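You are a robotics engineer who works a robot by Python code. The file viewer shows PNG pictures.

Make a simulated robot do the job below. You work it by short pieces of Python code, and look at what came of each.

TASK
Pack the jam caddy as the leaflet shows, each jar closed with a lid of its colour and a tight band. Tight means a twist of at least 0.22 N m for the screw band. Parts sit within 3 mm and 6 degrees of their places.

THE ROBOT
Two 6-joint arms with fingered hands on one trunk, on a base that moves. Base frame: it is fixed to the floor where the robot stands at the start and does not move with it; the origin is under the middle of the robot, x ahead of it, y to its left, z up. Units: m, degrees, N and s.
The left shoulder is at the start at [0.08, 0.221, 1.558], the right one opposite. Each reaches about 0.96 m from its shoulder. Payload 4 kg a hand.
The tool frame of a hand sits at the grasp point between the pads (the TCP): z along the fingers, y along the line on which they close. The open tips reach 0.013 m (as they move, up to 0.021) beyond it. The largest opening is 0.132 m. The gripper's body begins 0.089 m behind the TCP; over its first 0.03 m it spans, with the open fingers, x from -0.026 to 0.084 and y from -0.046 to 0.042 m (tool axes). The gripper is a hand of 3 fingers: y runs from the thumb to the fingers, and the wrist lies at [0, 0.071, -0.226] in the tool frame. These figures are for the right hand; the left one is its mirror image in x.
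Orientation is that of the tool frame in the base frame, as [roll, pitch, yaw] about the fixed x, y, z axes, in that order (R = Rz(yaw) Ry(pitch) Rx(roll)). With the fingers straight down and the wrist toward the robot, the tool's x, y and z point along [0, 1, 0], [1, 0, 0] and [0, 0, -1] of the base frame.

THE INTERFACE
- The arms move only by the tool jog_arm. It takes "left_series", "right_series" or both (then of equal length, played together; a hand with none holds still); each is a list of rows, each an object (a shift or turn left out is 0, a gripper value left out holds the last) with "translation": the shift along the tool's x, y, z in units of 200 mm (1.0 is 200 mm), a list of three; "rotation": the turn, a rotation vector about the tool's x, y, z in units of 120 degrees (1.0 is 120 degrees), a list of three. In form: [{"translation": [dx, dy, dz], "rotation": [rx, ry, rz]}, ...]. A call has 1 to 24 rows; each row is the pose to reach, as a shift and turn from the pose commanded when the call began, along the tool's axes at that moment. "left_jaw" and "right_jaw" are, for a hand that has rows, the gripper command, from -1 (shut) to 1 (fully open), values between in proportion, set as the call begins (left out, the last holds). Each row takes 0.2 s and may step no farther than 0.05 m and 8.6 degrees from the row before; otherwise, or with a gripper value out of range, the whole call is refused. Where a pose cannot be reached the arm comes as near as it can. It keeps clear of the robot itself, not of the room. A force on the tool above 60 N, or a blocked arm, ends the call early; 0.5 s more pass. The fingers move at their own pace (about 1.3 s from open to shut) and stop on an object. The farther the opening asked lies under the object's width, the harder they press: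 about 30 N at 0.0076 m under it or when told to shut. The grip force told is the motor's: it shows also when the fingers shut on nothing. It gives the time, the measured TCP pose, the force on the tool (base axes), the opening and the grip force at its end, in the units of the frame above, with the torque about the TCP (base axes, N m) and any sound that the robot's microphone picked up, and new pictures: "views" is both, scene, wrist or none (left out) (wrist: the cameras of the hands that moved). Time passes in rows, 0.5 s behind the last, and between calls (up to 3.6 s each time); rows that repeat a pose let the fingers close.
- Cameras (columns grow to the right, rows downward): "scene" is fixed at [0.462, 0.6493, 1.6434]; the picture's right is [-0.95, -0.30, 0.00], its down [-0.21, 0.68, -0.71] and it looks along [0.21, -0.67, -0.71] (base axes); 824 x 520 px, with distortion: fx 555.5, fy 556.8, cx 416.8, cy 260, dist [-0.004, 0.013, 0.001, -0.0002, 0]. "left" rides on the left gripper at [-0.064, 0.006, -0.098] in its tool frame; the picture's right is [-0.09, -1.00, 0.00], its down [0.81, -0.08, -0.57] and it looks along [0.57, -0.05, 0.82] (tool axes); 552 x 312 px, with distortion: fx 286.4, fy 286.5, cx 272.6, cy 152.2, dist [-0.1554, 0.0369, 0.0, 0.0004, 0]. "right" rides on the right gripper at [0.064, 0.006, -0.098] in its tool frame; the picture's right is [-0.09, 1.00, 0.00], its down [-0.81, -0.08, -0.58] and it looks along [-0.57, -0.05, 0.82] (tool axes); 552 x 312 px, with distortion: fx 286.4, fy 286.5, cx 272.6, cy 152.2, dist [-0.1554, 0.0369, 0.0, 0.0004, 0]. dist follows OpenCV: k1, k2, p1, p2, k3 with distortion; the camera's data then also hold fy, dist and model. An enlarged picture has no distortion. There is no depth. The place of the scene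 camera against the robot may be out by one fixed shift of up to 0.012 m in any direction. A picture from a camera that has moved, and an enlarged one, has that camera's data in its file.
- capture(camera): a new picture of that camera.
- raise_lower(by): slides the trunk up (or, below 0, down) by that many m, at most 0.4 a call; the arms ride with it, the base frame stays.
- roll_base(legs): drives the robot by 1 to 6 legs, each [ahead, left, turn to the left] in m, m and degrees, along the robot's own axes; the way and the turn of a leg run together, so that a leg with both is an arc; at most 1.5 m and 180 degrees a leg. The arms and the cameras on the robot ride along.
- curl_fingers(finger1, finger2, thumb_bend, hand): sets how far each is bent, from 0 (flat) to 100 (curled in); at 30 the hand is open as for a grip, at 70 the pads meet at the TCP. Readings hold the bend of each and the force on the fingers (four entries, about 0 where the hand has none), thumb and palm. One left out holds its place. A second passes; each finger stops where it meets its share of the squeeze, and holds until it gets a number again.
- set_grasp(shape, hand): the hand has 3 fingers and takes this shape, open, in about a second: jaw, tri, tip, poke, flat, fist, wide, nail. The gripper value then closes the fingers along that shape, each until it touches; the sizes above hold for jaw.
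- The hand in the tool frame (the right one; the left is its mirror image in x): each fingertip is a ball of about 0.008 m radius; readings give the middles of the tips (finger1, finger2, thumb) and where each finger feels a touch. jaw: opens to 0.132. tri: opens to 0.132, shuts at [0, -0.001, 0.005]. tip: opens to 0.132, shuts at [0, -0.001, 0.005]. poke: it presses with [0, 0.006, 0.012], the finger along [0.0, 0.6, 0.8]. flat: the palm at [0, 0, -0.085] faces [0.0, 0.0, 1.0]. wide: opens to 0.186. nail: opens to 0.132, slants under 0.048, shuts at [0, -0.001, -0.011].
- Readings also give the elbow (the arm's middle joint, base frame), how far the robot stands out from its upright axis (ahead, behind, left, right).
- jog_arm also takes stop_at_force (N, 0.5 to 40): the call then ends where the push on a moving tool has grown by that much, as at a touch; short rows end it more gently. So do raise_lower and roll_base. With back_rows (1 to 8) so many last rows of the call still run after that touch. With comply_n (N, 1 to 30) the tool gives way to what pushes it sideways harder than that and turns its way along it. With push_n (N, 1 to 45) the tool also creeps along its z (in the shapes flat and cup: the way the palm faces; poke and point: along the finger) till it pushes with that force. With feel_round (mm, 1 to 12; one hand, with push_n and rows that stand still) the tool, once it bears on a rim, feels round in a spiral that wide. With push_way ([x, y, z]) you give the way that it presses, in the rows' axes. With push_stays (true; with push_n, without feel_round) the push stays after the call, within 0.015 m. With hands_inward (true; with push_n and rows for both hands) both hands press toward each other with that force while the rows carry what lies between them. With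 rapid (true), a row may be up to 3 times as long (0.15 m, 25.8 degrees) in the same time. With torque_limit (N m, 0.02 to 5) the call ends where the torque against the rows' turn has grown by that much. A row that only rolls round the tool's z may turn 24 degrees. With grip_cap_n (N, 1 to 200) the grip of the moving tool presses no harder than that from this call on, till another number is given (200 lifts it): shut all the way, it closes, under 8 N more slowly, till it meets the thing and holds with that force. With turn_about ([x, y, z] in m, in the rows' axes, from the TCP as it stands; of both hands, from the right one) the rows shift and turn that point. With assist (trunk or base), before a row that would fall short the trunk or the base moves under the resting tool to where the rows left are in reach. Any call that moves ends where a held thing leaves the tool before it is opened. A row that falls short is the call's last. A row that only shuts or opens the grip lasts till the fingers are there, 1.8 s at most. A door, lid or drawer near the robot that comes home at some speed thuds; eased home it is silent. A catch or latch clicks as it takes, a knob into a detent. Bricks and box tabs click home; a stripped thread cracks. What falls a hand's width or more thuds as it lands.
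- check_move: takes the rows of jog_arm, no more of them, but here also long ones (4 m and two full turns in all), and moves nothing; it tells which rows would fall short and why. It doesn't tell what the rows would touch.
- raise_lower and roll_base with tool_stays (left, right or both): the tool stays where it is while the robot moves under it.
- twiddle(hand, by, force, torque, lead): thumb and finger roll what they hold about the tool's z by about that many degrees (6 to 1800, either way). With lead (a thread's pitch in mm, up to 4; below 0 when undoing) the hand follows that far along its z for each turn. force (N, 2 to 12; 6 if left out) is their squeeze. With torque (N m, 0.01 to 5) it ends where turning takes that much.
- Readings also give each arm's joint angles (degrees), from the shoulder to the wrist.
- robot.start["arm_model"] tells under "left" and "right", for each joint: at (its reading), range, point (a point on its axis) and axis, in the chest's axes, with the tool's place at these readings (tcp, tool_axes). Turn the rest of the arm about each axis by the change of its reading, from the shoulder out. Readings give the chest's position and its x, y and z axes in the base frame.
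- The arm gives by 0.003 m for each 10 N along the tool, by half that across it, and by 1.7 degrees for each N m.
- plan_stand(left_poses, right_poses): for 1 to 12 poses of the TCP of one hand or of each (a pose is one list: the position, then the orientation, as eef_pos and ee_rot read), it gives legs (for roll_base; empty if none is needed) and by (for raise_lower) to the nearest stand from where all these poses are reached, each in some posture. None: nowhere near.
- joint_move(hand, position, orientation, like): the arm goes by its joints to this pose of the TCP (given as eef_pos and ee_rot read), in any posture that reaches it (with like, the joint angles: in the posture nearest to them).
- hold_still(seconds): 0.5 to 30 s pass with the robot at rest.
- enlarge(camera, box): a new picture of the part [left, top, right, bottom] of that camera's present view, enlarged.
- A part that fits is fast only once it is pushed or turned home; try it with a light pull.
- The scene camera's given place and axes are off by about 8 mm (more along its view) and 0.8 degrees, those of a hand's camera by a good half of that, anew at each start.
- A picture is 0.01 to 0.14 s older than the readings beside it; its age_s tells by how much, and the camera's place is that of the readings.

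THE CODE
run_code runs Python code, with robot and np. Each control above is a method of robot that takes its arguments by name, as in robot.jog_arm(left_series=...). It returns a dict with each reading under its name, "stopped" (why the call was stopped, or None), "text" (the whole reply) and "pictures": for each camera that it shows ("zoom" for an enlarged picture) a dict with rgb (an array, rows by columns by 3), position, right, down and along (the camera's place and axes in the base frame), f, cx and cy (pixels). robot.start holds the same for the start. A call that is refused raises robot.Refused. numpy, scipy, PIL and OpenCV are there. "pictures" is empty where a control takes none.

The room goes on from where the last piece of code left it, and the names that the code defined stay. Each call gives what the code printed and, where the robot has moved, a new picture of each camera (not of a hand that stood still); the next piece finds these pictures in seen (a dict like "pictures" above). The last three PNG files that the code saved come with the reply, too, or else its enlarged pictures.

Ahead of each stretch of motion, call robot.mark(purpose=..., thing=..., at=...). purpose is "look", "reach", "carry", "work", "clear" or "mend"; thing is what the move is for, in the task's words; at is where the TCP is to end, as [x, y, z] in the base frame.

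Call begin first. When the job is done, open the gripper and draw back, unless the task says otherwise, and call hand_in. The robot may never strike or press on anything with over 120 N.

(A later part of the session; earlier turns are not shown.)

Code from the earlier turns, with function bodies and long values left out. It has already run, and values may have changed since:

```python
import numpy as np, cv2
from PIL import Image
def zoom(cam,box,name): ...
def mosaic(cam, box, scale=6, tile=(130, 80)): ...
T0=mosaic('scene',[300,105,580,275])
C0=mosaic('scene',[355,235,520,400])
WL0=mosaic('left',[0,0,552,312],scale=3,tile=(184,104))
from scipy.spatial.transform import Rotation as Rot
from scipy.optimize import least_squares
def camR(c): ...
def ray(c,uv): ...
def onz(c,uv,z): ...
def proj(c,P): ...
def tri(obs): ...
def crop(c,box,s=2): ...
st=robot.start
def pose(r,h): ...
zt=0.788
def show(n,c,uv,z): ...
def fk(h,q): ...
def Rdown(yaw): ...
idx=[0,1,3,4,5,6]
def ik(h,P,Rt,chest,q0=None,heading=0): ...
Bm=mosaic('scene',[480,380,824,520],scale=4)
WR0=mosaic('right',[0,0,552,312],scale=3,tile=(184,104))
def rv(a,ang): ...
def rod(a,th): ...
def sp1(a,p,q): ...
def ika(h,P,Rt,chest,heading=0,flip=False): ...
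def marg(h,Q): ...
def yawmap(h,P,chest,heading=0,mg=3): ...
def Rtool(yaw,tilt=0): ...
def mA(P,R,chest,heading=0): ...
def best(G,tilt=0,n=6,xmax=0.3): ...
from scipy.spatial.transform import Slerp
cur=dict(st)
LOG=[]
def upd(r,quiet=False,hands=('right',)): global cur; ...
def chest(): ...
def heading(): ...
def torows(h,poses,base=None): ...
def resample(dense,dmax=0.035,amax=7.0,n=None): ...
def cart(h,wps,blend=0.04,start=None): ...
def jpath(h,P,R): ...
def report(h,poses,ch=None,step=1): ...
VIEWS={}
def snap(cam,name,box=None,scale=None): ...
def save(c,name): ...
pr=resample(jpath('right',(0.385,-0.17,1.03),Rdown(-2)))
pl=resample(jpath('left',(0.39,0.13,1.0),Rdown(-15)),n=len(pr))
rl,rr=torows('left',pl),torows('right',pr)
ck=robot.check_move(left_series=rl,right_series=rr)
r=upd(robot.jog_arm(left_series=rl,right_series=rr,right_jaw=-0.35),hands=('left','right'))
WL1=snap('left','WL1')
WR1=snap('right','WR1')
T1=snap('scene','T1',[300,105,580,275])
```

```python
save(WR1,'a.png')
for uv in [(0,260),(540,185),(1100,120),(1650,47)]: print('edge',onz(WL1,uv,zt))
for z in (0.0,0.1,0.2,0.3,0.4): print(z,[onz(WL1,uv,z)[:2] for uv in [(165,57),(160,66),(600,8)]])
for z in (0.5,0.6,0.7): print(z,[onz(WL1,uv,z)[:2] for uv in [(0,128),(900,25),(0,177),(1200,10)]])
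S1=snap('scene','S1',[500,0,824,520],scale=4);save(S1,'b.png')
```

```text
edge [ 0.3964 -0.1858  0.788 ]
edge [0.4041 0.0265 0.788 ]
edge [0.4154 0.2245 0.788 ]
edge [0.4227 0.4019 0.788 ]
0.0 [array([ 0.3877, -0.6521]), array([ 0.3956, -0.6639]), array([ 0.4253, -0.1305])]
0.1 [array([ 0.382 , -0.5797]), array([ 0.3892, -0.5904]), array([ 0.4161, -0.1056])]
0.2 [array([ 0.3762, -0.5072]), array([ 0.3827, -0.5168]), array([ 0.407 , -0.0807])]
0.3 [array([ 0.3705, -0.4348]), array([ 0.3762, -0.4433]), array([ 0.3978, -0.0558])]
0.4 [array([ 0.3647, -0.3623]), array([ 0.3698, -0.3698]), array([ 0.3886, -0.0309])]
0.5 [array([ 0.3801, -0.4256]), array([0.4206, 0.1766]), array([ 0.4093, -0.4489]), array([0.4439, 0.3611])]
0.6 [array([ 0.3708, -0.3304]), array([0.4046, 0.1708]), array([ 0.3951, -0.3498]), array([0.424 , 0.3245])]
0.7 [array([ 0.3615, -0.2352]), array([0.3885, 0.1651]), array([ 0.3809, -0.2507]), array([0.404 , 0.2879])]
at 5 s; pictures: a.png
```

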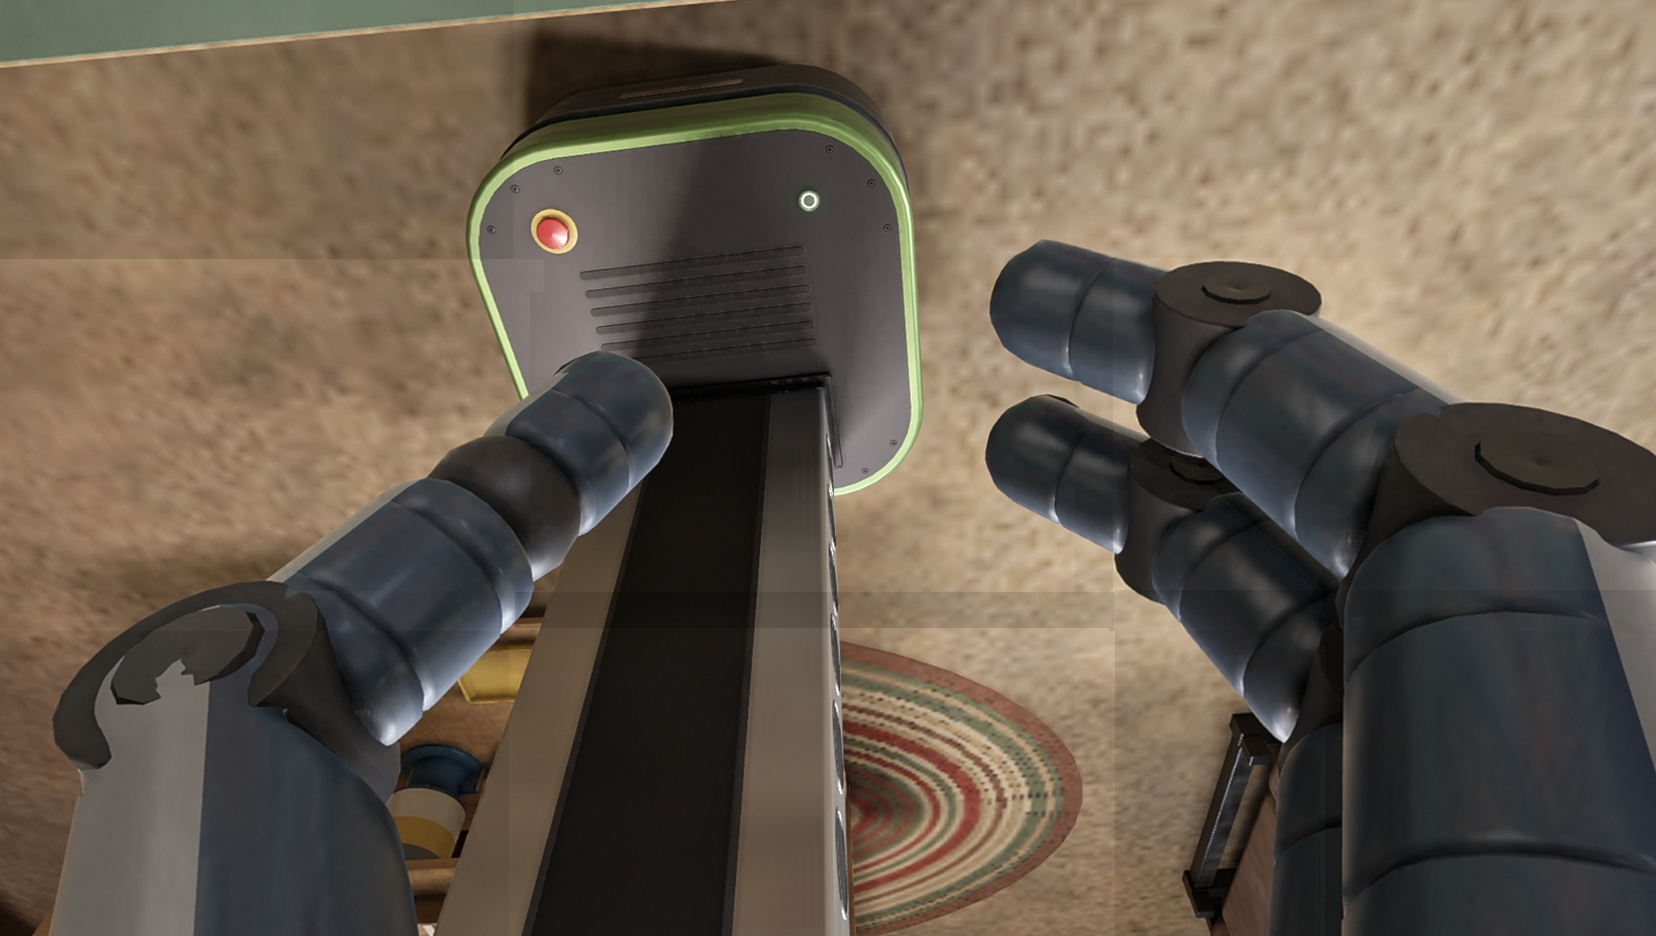

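```python
P,e=tri([(Bm,(563,274)),(WR1,(808,200))]);print(P,e)
zb=P[2]-0.02
for uv in [(466,240),(475,190),(505,155),(550,125),(660,105),(780,92),(830,97),(875,135),(905,185),(922,400),(915,445),(885,480),(845,495),(520,400)]: print(uv,onz(WR1,uv,zb))
for uv in [(580,92),(700,75),(800,65),(850,78),(885,120)]: print(uv,onz(WR1,uv,0.03),onz(WR1,uv,0.1))
for uv in [(0,68),(400,30),(720,0)]: print(onz(WR1,uv,0.775))
```

```text
[ 0.1665 -0.1359  0.2973] [0.0056 0.0056]
(466, 240) [0.1693 0.2209 0.2773]
(475, 190) [0.2179 0.1934 0.2773]
(505, 155) [0.2471 0.1525 0.2773]
(550, 125) [0.2687 0.1006 0.2773]
(660, 105) [ 0.2732 -0.0077  0.2773]
(780, 92) [ 0.2702 -0.1216  0.2773]
(830, 97) [ 0.2599 -0.1675  0.2773]
(875, 135) [ 0.2201 -0.2064  0.2773]
(905, 185) [ 0.1684 -0.2317  0.2773]
(922, 400) [-0.0837 -0.2343  0.2773]
(915, 445) [-0.1459 -0.2224  0.2773]
(885, 480) [-0.1936 -0.1823  0.2773]
(845, 495) [-0.2105 -0.1306  0.2773]
(520, 400) [-0.0239  0.228   0.2773]
(580, 92) [0.2495 0.1334 0.03  ] [0.262  0.1137 0.1   ]
(700, 75) [ 0.2499 -0.0139  0.03  ] [ 0.2624 -0.0243  0.1   ]
(800, 65) [ 0.2457 -0.1338  0.03  ] [ 0.2585 -0.1365  0.1   ]
(850, 78) [ 0.2239 -0.1911  0.03  ] [ 0.2381 -0.1902  0.1   ]
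(885, 120) [ 0.1705 -0.2287  0.03  ] [ 0.1881 -0.2254  0.1   ]
[0.42   0.1415 0.775 ]
[ 0.4133 -0.0156  0.775 ]
[ 0.4079 -0.1365  0.775 ]
at 5 s; pictures: none, as the robot has not moved
```

```python
PT=dict(jO=(0.94,-0.28,0.86),jOup=(0.94,-0.28,0.98),jR2=(0.51,-0.285,0.86),jR2u=(0.51,-0.285,0.96),b1=(0.935,-0.47,0.80),l1=(0.935,-0.565,0.81),l6=(0.51,-0.565,0.81),l6u=(0.51,-0.565,0.92),Ld=(0.61,-0.40,0.82),Ldu=(0.61,-0.40,0.95),d1=(0.875,-0.42,0.82),c0=(0.62,-0.0,0.82),c0u=(0.62,-0.0,0.90),c1=(0.668,0.07,0.87),c2=(0.572,-0.08,0.87),c2u=(0.572,-0.08,0.96),c3=(0.652,-0.09,0.87))
for stand in [(0.055,-0.45,1.42,65),(0.055,-0.45,1.38,65),(0.055,-0.50,1.38,65)]:
    print(stand);print('     '+'-180     -90      0        90       ')
    for n,P in PT.items(): print('%4s'%n,yawmap('right',P,np.array(stand[:3]),stand[3],mg=1))
print(onz(WR1,(1240,720),0),onz(WR1,(1200,900),0),onz(WR1,(1080,790),0))
print(robot.plan_stand(right_poses=[[0.935,-0.565,0.81,180,0,-60],[0.62,0,0.82,180,0,40]])['text'])
```

```text
(0.055, -0.45, 1.42, 65)
     -180     -90      0        90       
  jO       #####.####                     1.17
jOup   ########..########                 1.16
 jR2 ....#########.#########............. 1.05
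jR2u ......#######.#######............... 1.05
  b1      ####.####                       1.15
  l1     ####.####                        1.15
  l6 #######.##########..............#### 1.05
 l6u #######.########...................# 1.05
  Ld ##########.###########.............. 1.04
 Ldu ...#######..#######................. 1.04
  d1 #########..##########              # 1.09
  c0    ###########..###########          1.08
 c0u ..############..############........ 1.08
  c1         ######..######               1.14
  c2 ....##########..##########.......... 1.05
 c2u ......########..########............ 1.06
  c3 ..###########..###########.......... 1.06
(0.055, -0.45, 1.38, 65)
     -180     -90      0        90       
  jO      ######.######                   1.12
jOup  #########..#########                1.13
 jR2 ....#########.#########............. 1.01
jR2u .......######.######................ 1.00
  b1    ######.######                     1.09
  l1   ######.######                      1.10
  l6 #######.#########................### 1.01
 l6u #######.#######..................... 1.01
  Ld .#########.##########............... 1.00
 Ldu ...#######..######.................. 1.00
  d1 #########..############          ### 1.05
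  c0  #############..#############        1.04
 c0u ....##########..##########.......... 1.05
  c1       ########..#######              1.10
  c2 .....#########..#########........... 1.01
 c2u .......#######..#######............. 1.02
  c3 ...##########..##########........... 1.03
(0.055, -0.5, 1.38, 65)
     -180     -90      0        90       
  jO       #####.#####                    1.14
jOup    ########.########                 1.14
 jR2 .....########..########............. 1.00
jR2u .......######..######............... 1.00
  b1    ######..######                    1.10
  l1   #######.######                     1.09
  l6 ########.#########................## 1.02
 l6u .#######.#######.................... 1.02
  Ld .##########.##########.............. 1.00
 Ldu ....#######.#######................. 1.00
  d1 ##########.############           ## 1.05
  c0      ##########.#########            1.07
 c0u   ############..#############        1.07
  c1           #####.####                 1.15
  c2 ....##########..##########.......... 1.02
 c2u ......########..########............ 1.03
  c3 ...###########.###########.......... 1.04
[-1.1091 -0.8581  0.    ] [-1.8259 -0.8673  0.    ] [-1.3112 -0.543   0.    ]
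legs: [[0.075, -0.45, 0.0], [0.0, 0.0, 60.0]]
by: -0.4
at 5 s; pictures: scene
```

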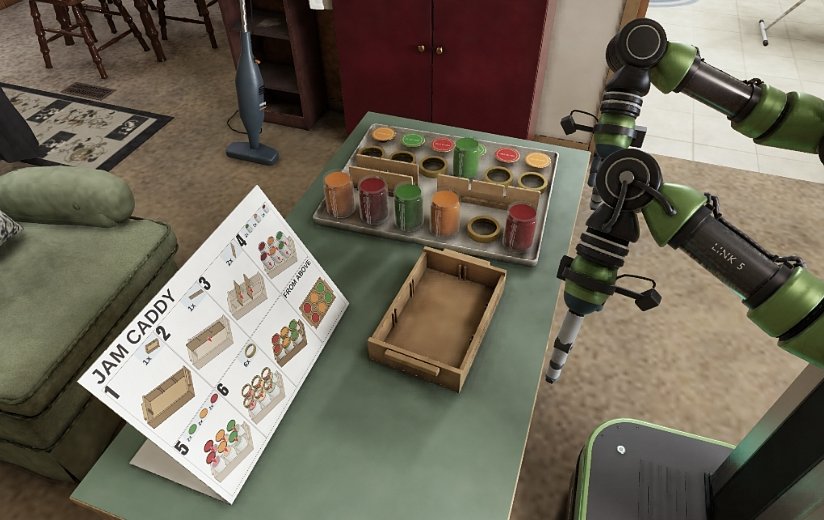

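```python
robot.mark(purpose='reach',thing='stand between tray and caddy, for the long divider',at=[0.39,-0.175,1.03])
r=upd(robot.roll_base(legs=[[-0.185,-0.431,63]]),hands=('left','right'))
print(r['robot x, y, heading'],r['chest position'],r['stands out'])
WR2=snap('right','WR2');save(WR2,'a.png')
```

```text
t 8.7 stop None
  left [0.1308, -0.0363, 1.0002] [179.9, 0.0, 46.4] F [-0.2, 0.3, -0.3] T [-0.04, -0.01, 0.01] w 0.1318 g 0.0 q [-28.6, -7.7, 0.0, 111.5, -41.3, -109.1, -88.7]
  right [0.3907, -0.1848, 1.0316] [179.8, 0.0, 59.6] F [0.1, -0.5, -0.3] T [-0.01, 0.0, 0.01] w 0.0434 g 0.0 q [3.4, -11.2, 0.0, 120.1, 41.7, -105.4, 101.3]
[0.0608, -0.4429, 61.6] [0.0611, -0.438, 1.5576] [0.473, 0.29, 0.32, 0.296]
at 9 s; pictures: scene, right, left, a.png
```

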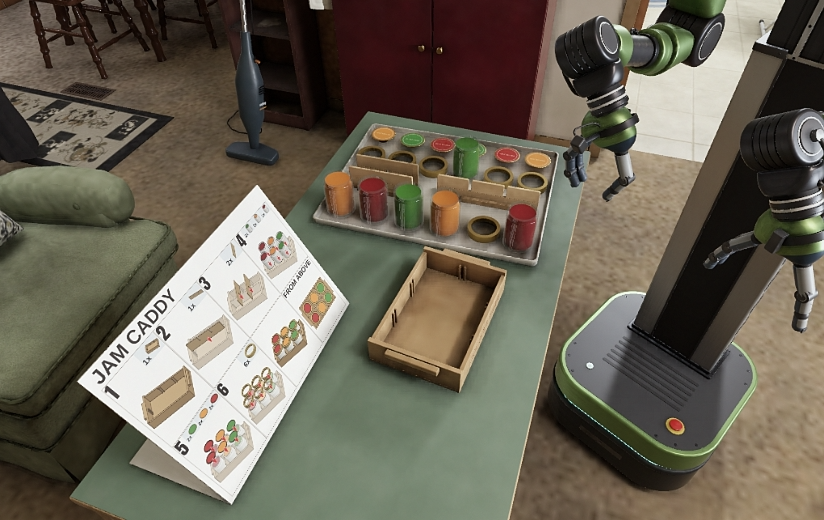

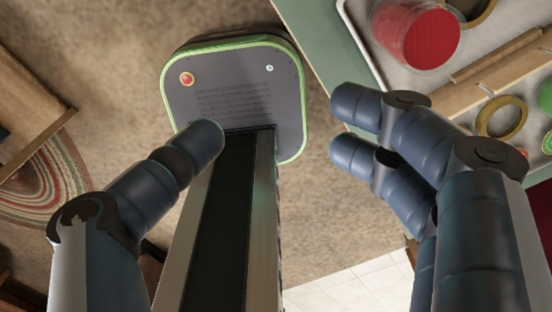

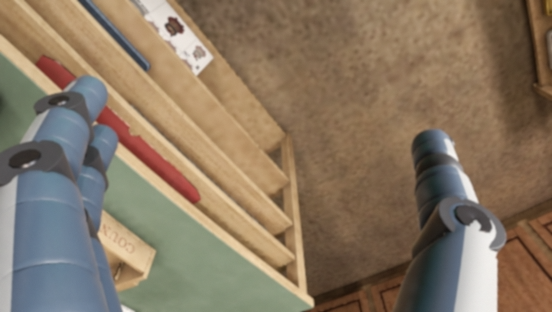

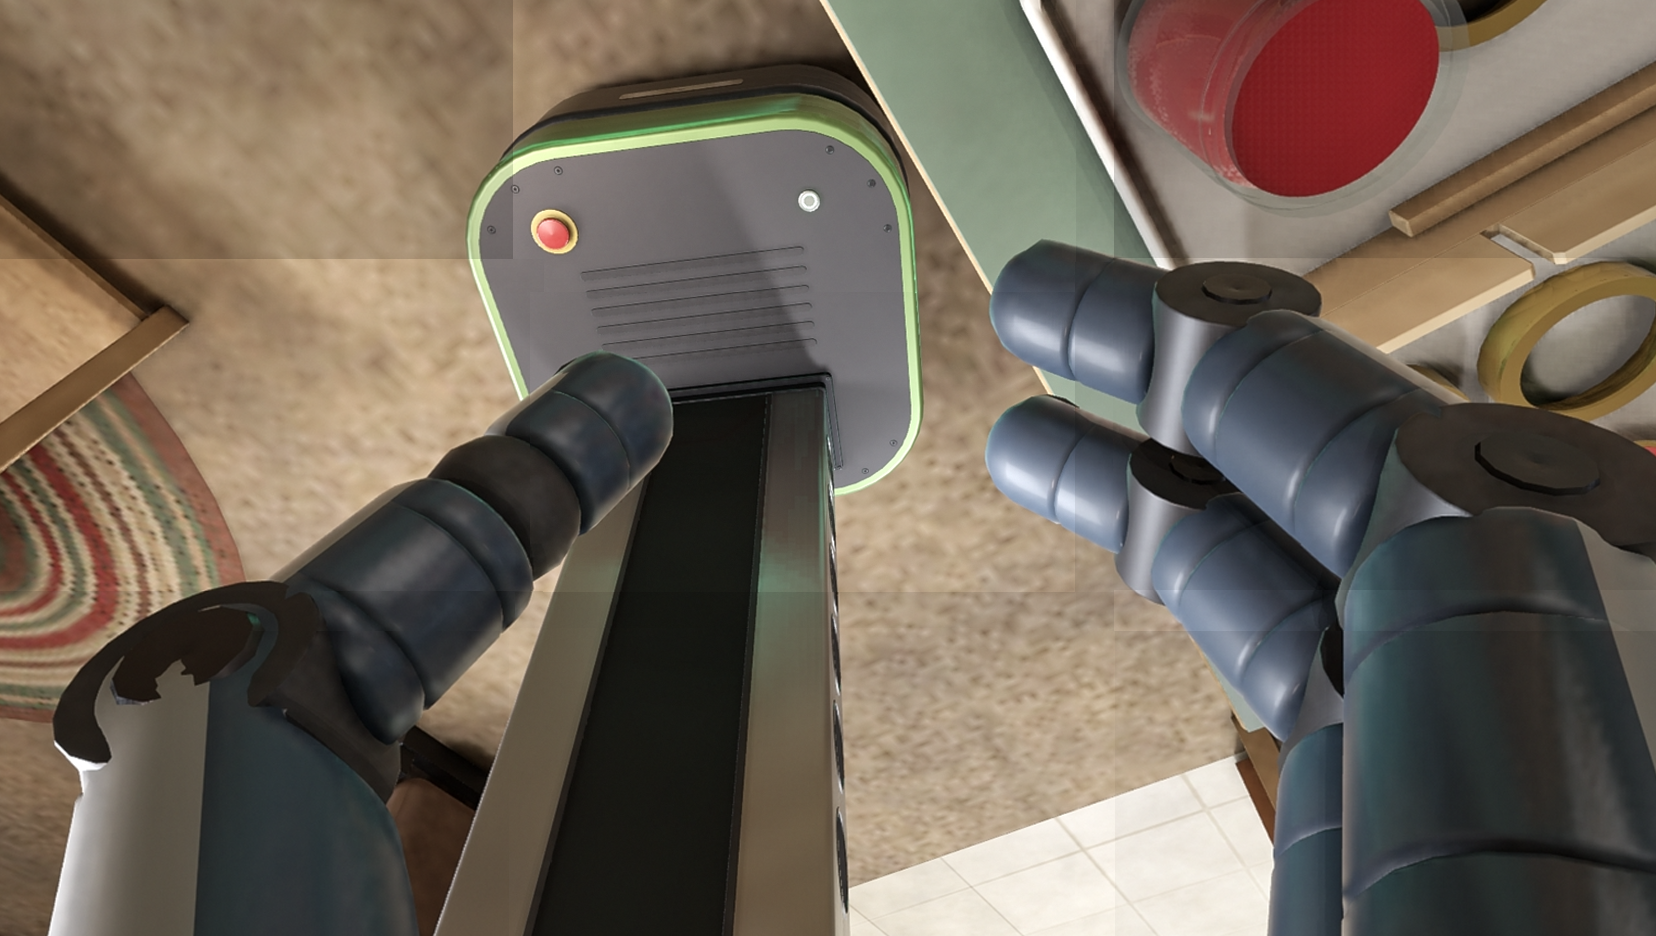

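```python
SH2=snap('scene','SH2',[550,90,660,215])
def run(h,dense,jaw=None,dmax=0.035,amax=7.0,quiet=False,hold=0,**kw):
    ps=resample(dense,dmax,amax)
    ps=ps+[ps[-1]]*hold
    r=None
    nchunk=int(np.ceil(len(ps)/24));sz=int(np.ceil(len(ps)/nchunk))
    for i in range(0,len(ps),sz):
        a={h+'_series':torows(h,ps[i:i+sz])}
        if jaw is not None and i==0: a[h+'_jaw']=float(jaw)
        r=upd(robot.jog_arm(**a,**kw),quiet=quiet,hands=(h,))
        if r['stopped']: break
    ex=[l for l in r['text'].split('\n') if not l.startswith(('left','right','time_s','trunk','robot x','stands','chest'))]
    if ex: print('   ',ex)
    return r
def minmarg(h,dense,ch=None):
    return min(marg(h,ika(h,P,R,chest() if ch is None else ch,heading())[0]) for P,R in dense[::3]+dense[-1:])
d=cart('right',[((0.612,-0.40,1.07),Rdown(-2))]);print(minmarg('right',d))
robot.mark(purpose='reach',thing='long divider',at=[0.612,-0.40,0.93])
r=run('right',d)
WR3=snap('right','WR3');SH3=snap('scene','SH3',[420,20,560,170])
r=upd(robot.raise_lower(by=-0.14));print(r['chest position'])
WR4=snap('right','WR4');SH4=snap('scene','SH4',[420,60,560,230])
save(WR3,'a.png');save(WR4,'b.png');save(SH4,'c.png')
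```

```text
6.139828796232024
t 11.7 stop None
  right [0.6154, -0.4001, 1.0696] [179.9, 0.0, -2.0] F [0.4, 0.3, 0.2] T [0.0, 0.01, 0.01] w 0.0434 g 0.1 q [60.7, -6.8, 0.0, 122.5, 42.5, -107.8, 109.1]
t 13.8 stop None
  right [0.6152, -0.4005, 0.9306] [-180.0, 0.0, -1.8] F [-0.5, -0.7, 0.0] T [0.0, -0.01, -0.02] w 0.0434 g 0.1 q [60.6, -6.7, 0.0, 122.3, 42.4, -107.6, 108.9]
[0.063, -0.4399, 1.4186]
at 14 s; pictures: scene, right, left, a.png, b.png, c.png
```

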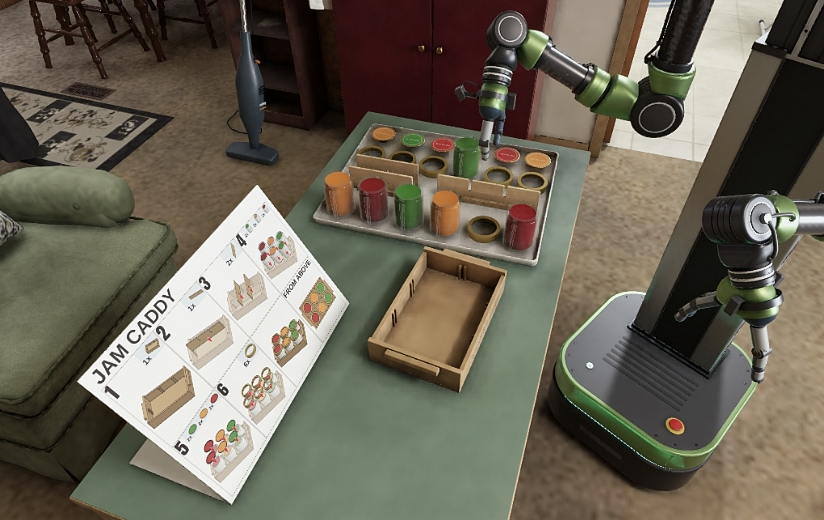

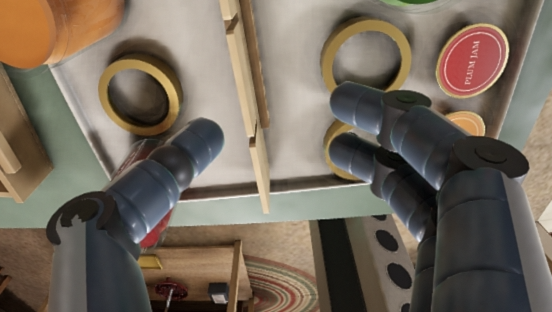

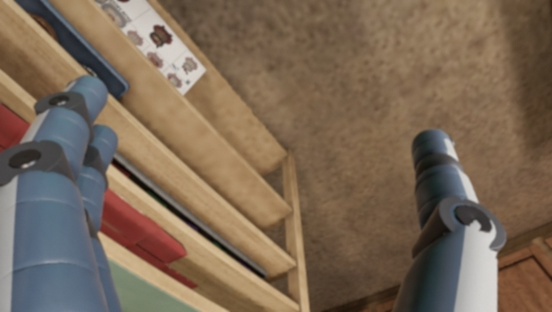

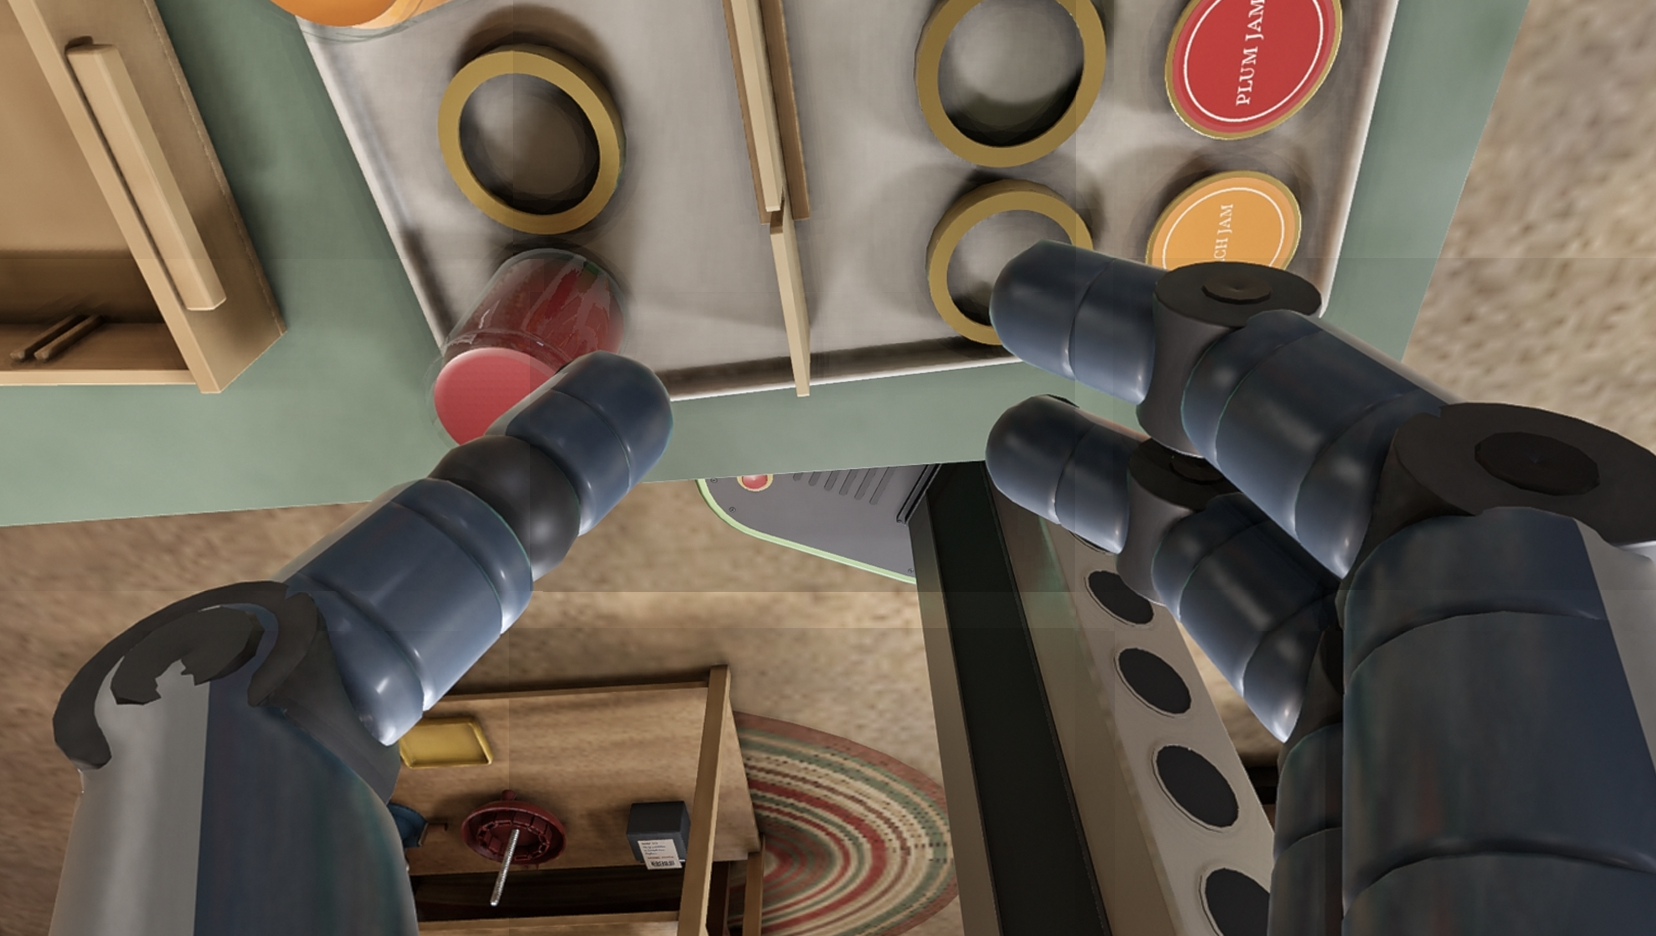

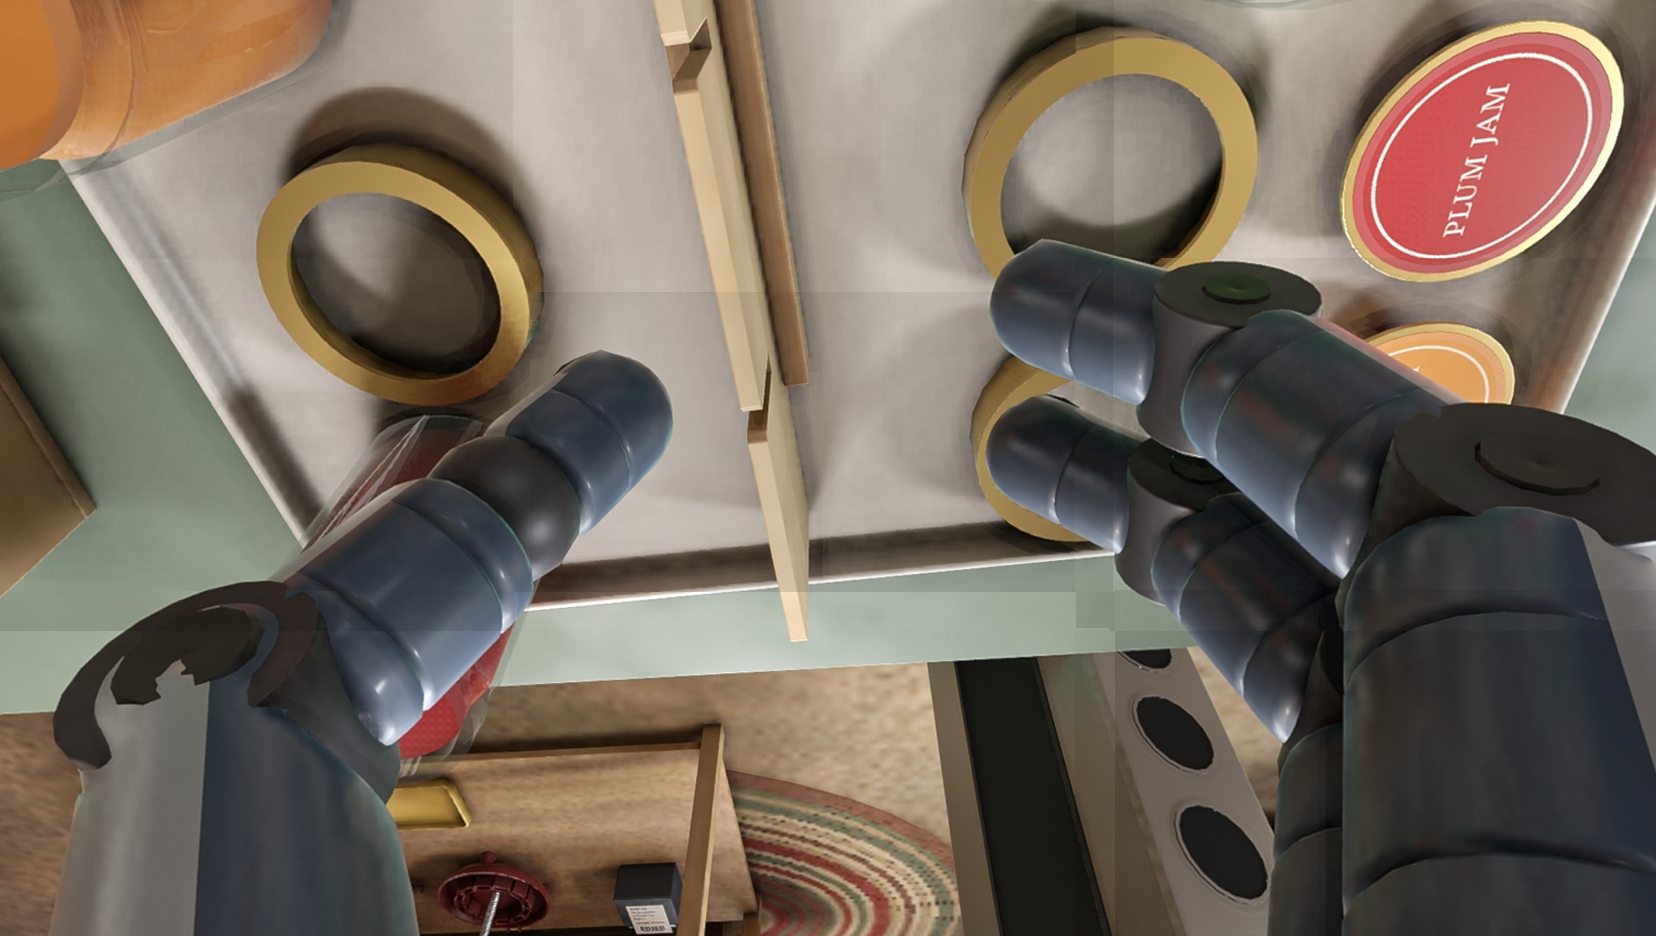

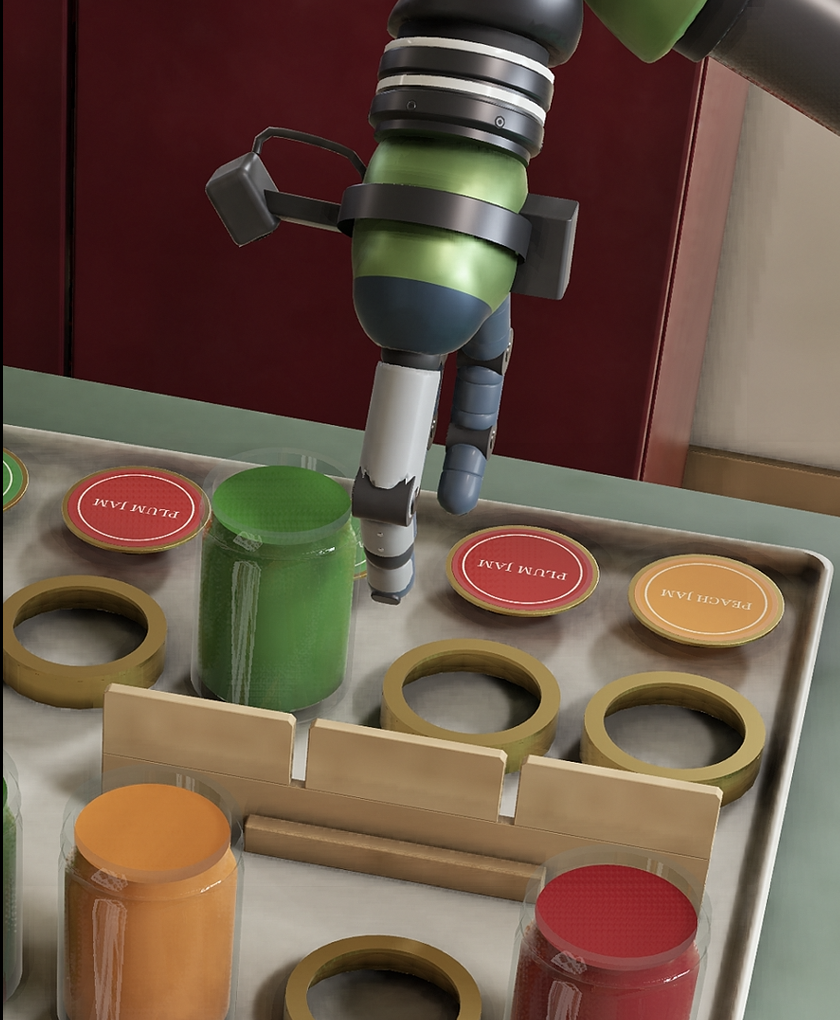

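```python
# ---- general least-squares scene model
PAR={};PRI={}
def addp(n,v,sig=None):
    PAR[n]=np.atleast_1d(np.array(v,float)).copy();PRI[n]=(PAR[n].copy(),np.broadcast_to(np.array(1.0 if sig is None else sig,float),PAR[n].shape).copy())
d2r=np.pi/180
addp('cam_scene',np.zeros(6),[0.009]*3+[0.6*d2r]*3)
addp('cam_left',np.zeros(6),[0.003]*3+[0.4*d2r]*3)
addp('cam_right',np.zeros(6),[0.003]*3+[0.4*d2r]*3)
def rodv(v):
    th=np.linalg.norm(v)
    return np.eye(3) if th<1e-12 else rod(v/th,th)
def camfix(c,par=None,name=None):
    par=PAR if par is None else par
    if '_R' not in c: c['_R']=camR(c)
    R=c['_R'];d=par['cam_'+c['cam']]
    p=np.array(c['position'],float)+R@d[:3];R=R@rodv(d[3:])
    if name and 'v_'+name in par:
        e=par['v_'+name];p=p+e[:3];R=rodv(e[3:])@R
    return p,R
def pj(n,P,par=None):
    c=VIEWS[n];p,R=camfix(c,par,n);q=(np.asarray(P,float)-p)@R
    return np.stack([c['f']*q[...,0]/q[...,2]+c['cx'],c['f']*q[...,1]/q[...,2]+c['cy']],-1)
def fixed(n):
    c=VIEWS[n];p,R=camfix(c,None,n)
    return dict(position=p,right=R[:,0],down=R[:,1],along=R[:,2],f=c['f'],cx=c['cx'],cy=c['cy'],rgb=c['rgb'])
def bz(n,uv,z): return onz(fixed(n),uv,z)
def solve(resfun,names,loss='soft_l1',nfev=30,cov=False):
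    sl={};k=0
    for n in names: sl[n]=slice(k,k+len(PAR[n]));k+=len(PAR[n])
    x0=np.concatenate([PAR[n] for n in names]);mu=np.concatenate([PRI[n][0] for n in names]);sg=np.concatenate([PRI[n][1] for n in names])
    def f(x):
        par=dict(PAR)
        for n in names: par[n]=x[sl[n]]
        r=resfun(par)
        if loss=='soft_l1': r=np.sign(r)*np.sqrt(2*(np.sqrt(1+r*r)-1))
        elif loss=='cauchy': r=np.sign(r)*np.sqrt(np.log1p(r*r))
        return np.r_[r,(x-mu)/sg]
    s=least_squares(f,x0,x_scale=0.001,max_nfev=nfev,diff_step=None)
    for n in names: PAR[n]=s.x[sl[n]].copy()
    C=np.linalg.pinv(s.jac.T@s.jac);sd=np.sqrt(np.diag(C))
    return {n:sd[sl[n]] for n in names}
PTS={
'A_fo':dict(C0=(76,630),WL0=(412,555),WL1=(892,793)),
'A_fi':dict(C0=(88,612),WL0=(412,541),WL1=(875,794)),
'A_no':dict(C0=(635,830),WL0=(847,621),WL1=(892,526)),
'A_ni':dict(C0=(645,810),WL0=(850,607),WL1=(871,527)),
'A_nob':dict(C0=(626,944),WL1=(883,441)),
'B_fo':dict(C0=(419,66),WL1=(385,808)),
'B_fi':dict(C0=(411,79),WL1=(401,808)),
'B_no':dict(C0=(910,210),WR3=(219,392)),
'B_ni':dict(C0=(903,226),WR3=(200,393)),
'B_nob':dict(WR3=(286,330),WR4=(94,511)),
'r1':dict(C0=(349,264),WL0=(432,86),WL1=(549,766)),
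'r2':dict(C0=(337,285),WL0=(434,123),WL1=(570,766)),
'r3':dict(C0=(243,442),WL0=(442,334),WL1=(708,762)),
'r4':dict(C0=(228,466),WL0=(443,360),WL1=(729,761)),
'r5':dict(C0=(795,405),WL0=(937,196),WR3=(42,354)),
'r6':dict(C0=(783,430),WL0=(929,229),WR3=(18,355)),
'e1':dict(C0=(631,181),WL1=(361,679)),
'e2':dict(C0=(661,189),WL1=(353,665)),
'Lend':dict(T1=(1438,519),WR3=(803,395),WR4=(798,639)),
'Ln1':dict(T1=(1221,482),WR3=(774,209),WR4=(752,409),WR2=(1565,260)),
'Ln2':dict(T1=(1250,487),WR3=(778,232),WR4=(757,441),WR2=(1531,273)),
'Ln3':dict(T1=(1011,447),WR4=(679,42)),
'Ln4':dict(T1=(1039,451),WR4=(686,93)),
'lid5':dict(T1=(1243,301),WR4=(1489,155)),
}
for n,o in PTS.items(): addp('p_'+n,tri([(VIEWS[v],uv) for v,uv in o.items()])[0],1.0)
for v in VIEWS:
    if VIEWS[v]['cam']!='scene': addp('v_'+v,np.zeros(6),[0.0004]*3+[0.06*d2r]*3)
def res_pts(par):
    out=[]
    for n,o in PTS.items():
        for v,uv in o.items(): out.append((pj(v,par['p_'+n],par)-uv)/1.5)
    for grp in (['A_fo','A_fi','A_no','A_ni','B_fo','B_fi','B_no','B_ni'],['r1','r2','r3','r4','r5','r6','e1','e2'],['Lend','Ln1','Ln2','Ln3','Ln4'],['A_nob','B_nob']):
        z=np.array([par['p_'+n][2] for n in grp]);out.append((z-z.mean())/0.0004)
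    return np.concatenate(out)
import time;t0=time.time()
sd=solve(res_pts,[n for n in PAR if n.startswith(('cam_','p_'))]+['v_'+v for v in('WL0','WL1','WR2','WR3','WR4')])
print(time.time()-t0)
for n in ('cam_scene','cam_left','cam_right'): print(n,PAR[n][:3]*1000,PAR[n][3:]/d2r,sd[n][:3]*1000,sd[n][3:]/d2r)
for n,o in PTS.items(): print(n,PAR['p_'+n],np.round(sd['p_'+n]*1000,1),{v:np.round(pj(v,PAR['p_'+n])-uv,1).tolist() for v,uv in o.items()})
```

```text
8.502056121826172
cam_scene [4.2633 4.5927 1.4602] [-0.4058 -0.1442  0.5894] [3.191  3.9453 3.7446] [0.1971 0.1662 0.1559]
cam_left [ 1.9394  3.4976 -0.1814] [-0.2091  0.3407 -0.1598] [1.1982 1.5778 1.9333] [0.1609 0.1764 0.1453]
cam_right [-0.4646  1.3599  2.9925] [-0.1782 -0.0024 -0.3953] [1.6099 1.7732 2.005 ] [0.233  0.2005 0.1303]
A_fo [0.7184 0.1169 0.8427] [1.  0.8 2.3] {'C0': [-0.5, -0.3], 'WL0': [0.3, 0.3], 'WL1': [-0.3, -0.7]}
A_fi [0.7173 0.1094 0.8427] [0.9 0.9 2.3] {'C0': [0.0, -1.2], 'WL0': [-0.1, 0.1], 'WL1': [1.7, -1.5]}
A_no [0.5443 0.1369 0.8428] [0.7 0.7 2.3] {'C0': [0.6, 0.8], 'WL0': [-1.0, -0.1], 'WL1': [-0.6, 0.3]}
A_ni [0.5435 0.1292 0.8426] [0.7 0.7 2.3] {'C0': [0.0, -0.6], 'WL0': [0.1, 0.6], 'WL1': [0.3, -0.1]}
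A_nob [0.5442 0.1375 0.7844] [0.8 0.9 2.6] {'C0': [0.1, -0.2], 'WL1': [0.3, -0.0]}
B_fo [ 0.6889 -0.1408  0.8427] [1.  1.4 2.3] {'C0': [0.5, -1.2], 'WL1': [1.8, -0.2]}
B_fi [ 0.6897 -0.1334  0.8428] [1.  1.3 2.3] {'C0': [-0.1, -0.2], 'WL1': [0.2, -0.5]}
B_no [ 0.5149 -0.1207  0.8427] [0.8 0.9 2.3] {'C0': [0.1, -0.1], 'WR3': [-0.1, 0.0]}
B_ni [ 0.5157 -0.1125  0.8429] [0.8 0.9 2.3] {'C0': [0.1, 0.4], 'WR3': [0.3, -0.5]}
B_nob [ 0.5151 -0.1207  0.7845] [1.2 1.5 2.6] {'WR3': [0.1, 1.0], 'WR4': [-0.1, -0.8]}
r1 [ 0.6884 -0.0572  0.8287] [0.9 0.9 2.4] {'C0': [0.2, 0.6], 'WL0': [0.0, -0.2], 'WL1': [-0.0, 1.2]}
r2 [ 0.6894 -0.0467  0.8288] [0.9 0.9 2.4] {'C0': [-0.2, 1.4], 'WL0': [0.0, -0.2], 'WL1': [-1.0, 0.5]}
r3 [0.6979 0.0247 0.8288] [0.9 0.8 2.4] {'C0': [-0.0, 0.6], 'WL0': [-0.0, -0.0], 'WL1': [-0.6, 0.4]}
r4 [0.6992 0.0353 0.8287] [0.9 0.8 2.4] {'C0': [0.2, 0.8], 'WL0': [-0.3, 0.2], 'WL1': [-1.1, 0.8]}
r5 [ 0.5356 -0.0396  0.8287] [0.7 0.8 2.4] {'C0': [-1.5, 0.1], 'WL0': [0.9, -0.2], 'WR3': [-0.0, 0.5]}
r6 [ 0.5366 -0.0286  0.8287] [0.7 0.7 2.4] {'C0': [0.2, -0.1], 'WL0': [-0.2, 0.0], 'WR3': [-0.0, 0.1]}
e1 [ 0.6084 -0.121   0.8287] [0.8 1.2 2.4] {'C0': [0.4, -0.3], 'WL1': [0.5, 0.3]}
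e2 [ 0.598  -0.12    0.8288] [0.8 1.2 2.4] {'C0': [-0.2, -0.1], 'WL1': [0.0, -0.5]}
Lend [ 0.4878 -0.377   0.8493] [1.1 0.9 2.3] {'T1': [0.1, 0.5], 'WR3': [0.2, -1.2], 'WR4': [0.1, 0.7]}
Ln1 [ 0.5698 -0.3767  0.8495] [1.  1.  2.3] {'T1': [1.7, -0.3], 'WR3': [0.1, -1.0], 'WR4': [0.0, -0.6], 'WR2': [-0.8, -0.7]}
Ln2 [ 0.5598 -0.3764  0.8491] [1.  1.  2.3] {'T1': [-1.7, 0.6], 'WR3': [-0.8, 1.2], 'WR4': [0.4, 0.3], 'WR2': [0.6, 0.8]}
Ln3 [ 0.652  -0.3763  0.8492] [1.1 1.2 2.3] {'T1': [1.5, -0.7], 'WR4': [-0.4, -0.4]}
Ln4 [ 0.6427 -0.3758  0.8492] [1.1 1.2 2.3] {'T1': [-3.3, -0.0], 'WR4': [0.2, 0.7]}
lid5 [ 0.5925 -0.5719  0.7975] [1.4 1.6 3.2] {'T1': [0.0, -0.0], 'WR4': [-0.0, -0.0]}
at 14 s; pictures: none, as the robot has not moved
```

```python
robot.mark(purpose='reach',thing='long divider',at=[0.606,-0.3763,0.841])
r=run('right',cart('right',[((0.606,-0.3763,0.885),Rdown(0.3)),((0.606,-0.3763,0.841),Rdown(0.3))],blend=0.02),dmax=0.022)
WR5=snap('right','WR5');SH5=snap('scene','SH5',[420,90,560,230])
addp('v_WR5',np.zeros(6),[0.0004]*3+[0.06*d2r]*3)
im=WR5['rgb'].copy()
for n in ('Lend','Ln1','Ln2','Ln3','Ln4'):
    u=pj('WR5',PAR['p_'+n]);print(n,u);cv2.circle(im,(int(u[0]),int(u[1])),4,(255,0,255),1)
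save(im,'a.png');save(SH5,'b.png')
```

```text
t 15.5 stop None
  right [0.6056, -0.3762, 0.8396] [179.8, 0.4, 0.2] F [0.3, -0.1, 0.6] T [-0.02, 0.0, -0.04] w 0.0434 g 0.1 q [56.1, -10.4, 0.0, 110.4, 39.8, -94.5, 100.6]
Lend [871.2721 918.57  ]
Ln1 [842.1613 645.9997]
Ln2 [844.5427 687.724 ]
Ln3 [776.7303  45.9329]
Ln4 [782.3605 147.3665]
at 16 s; pictures: scene, right, a.png, b.png
```

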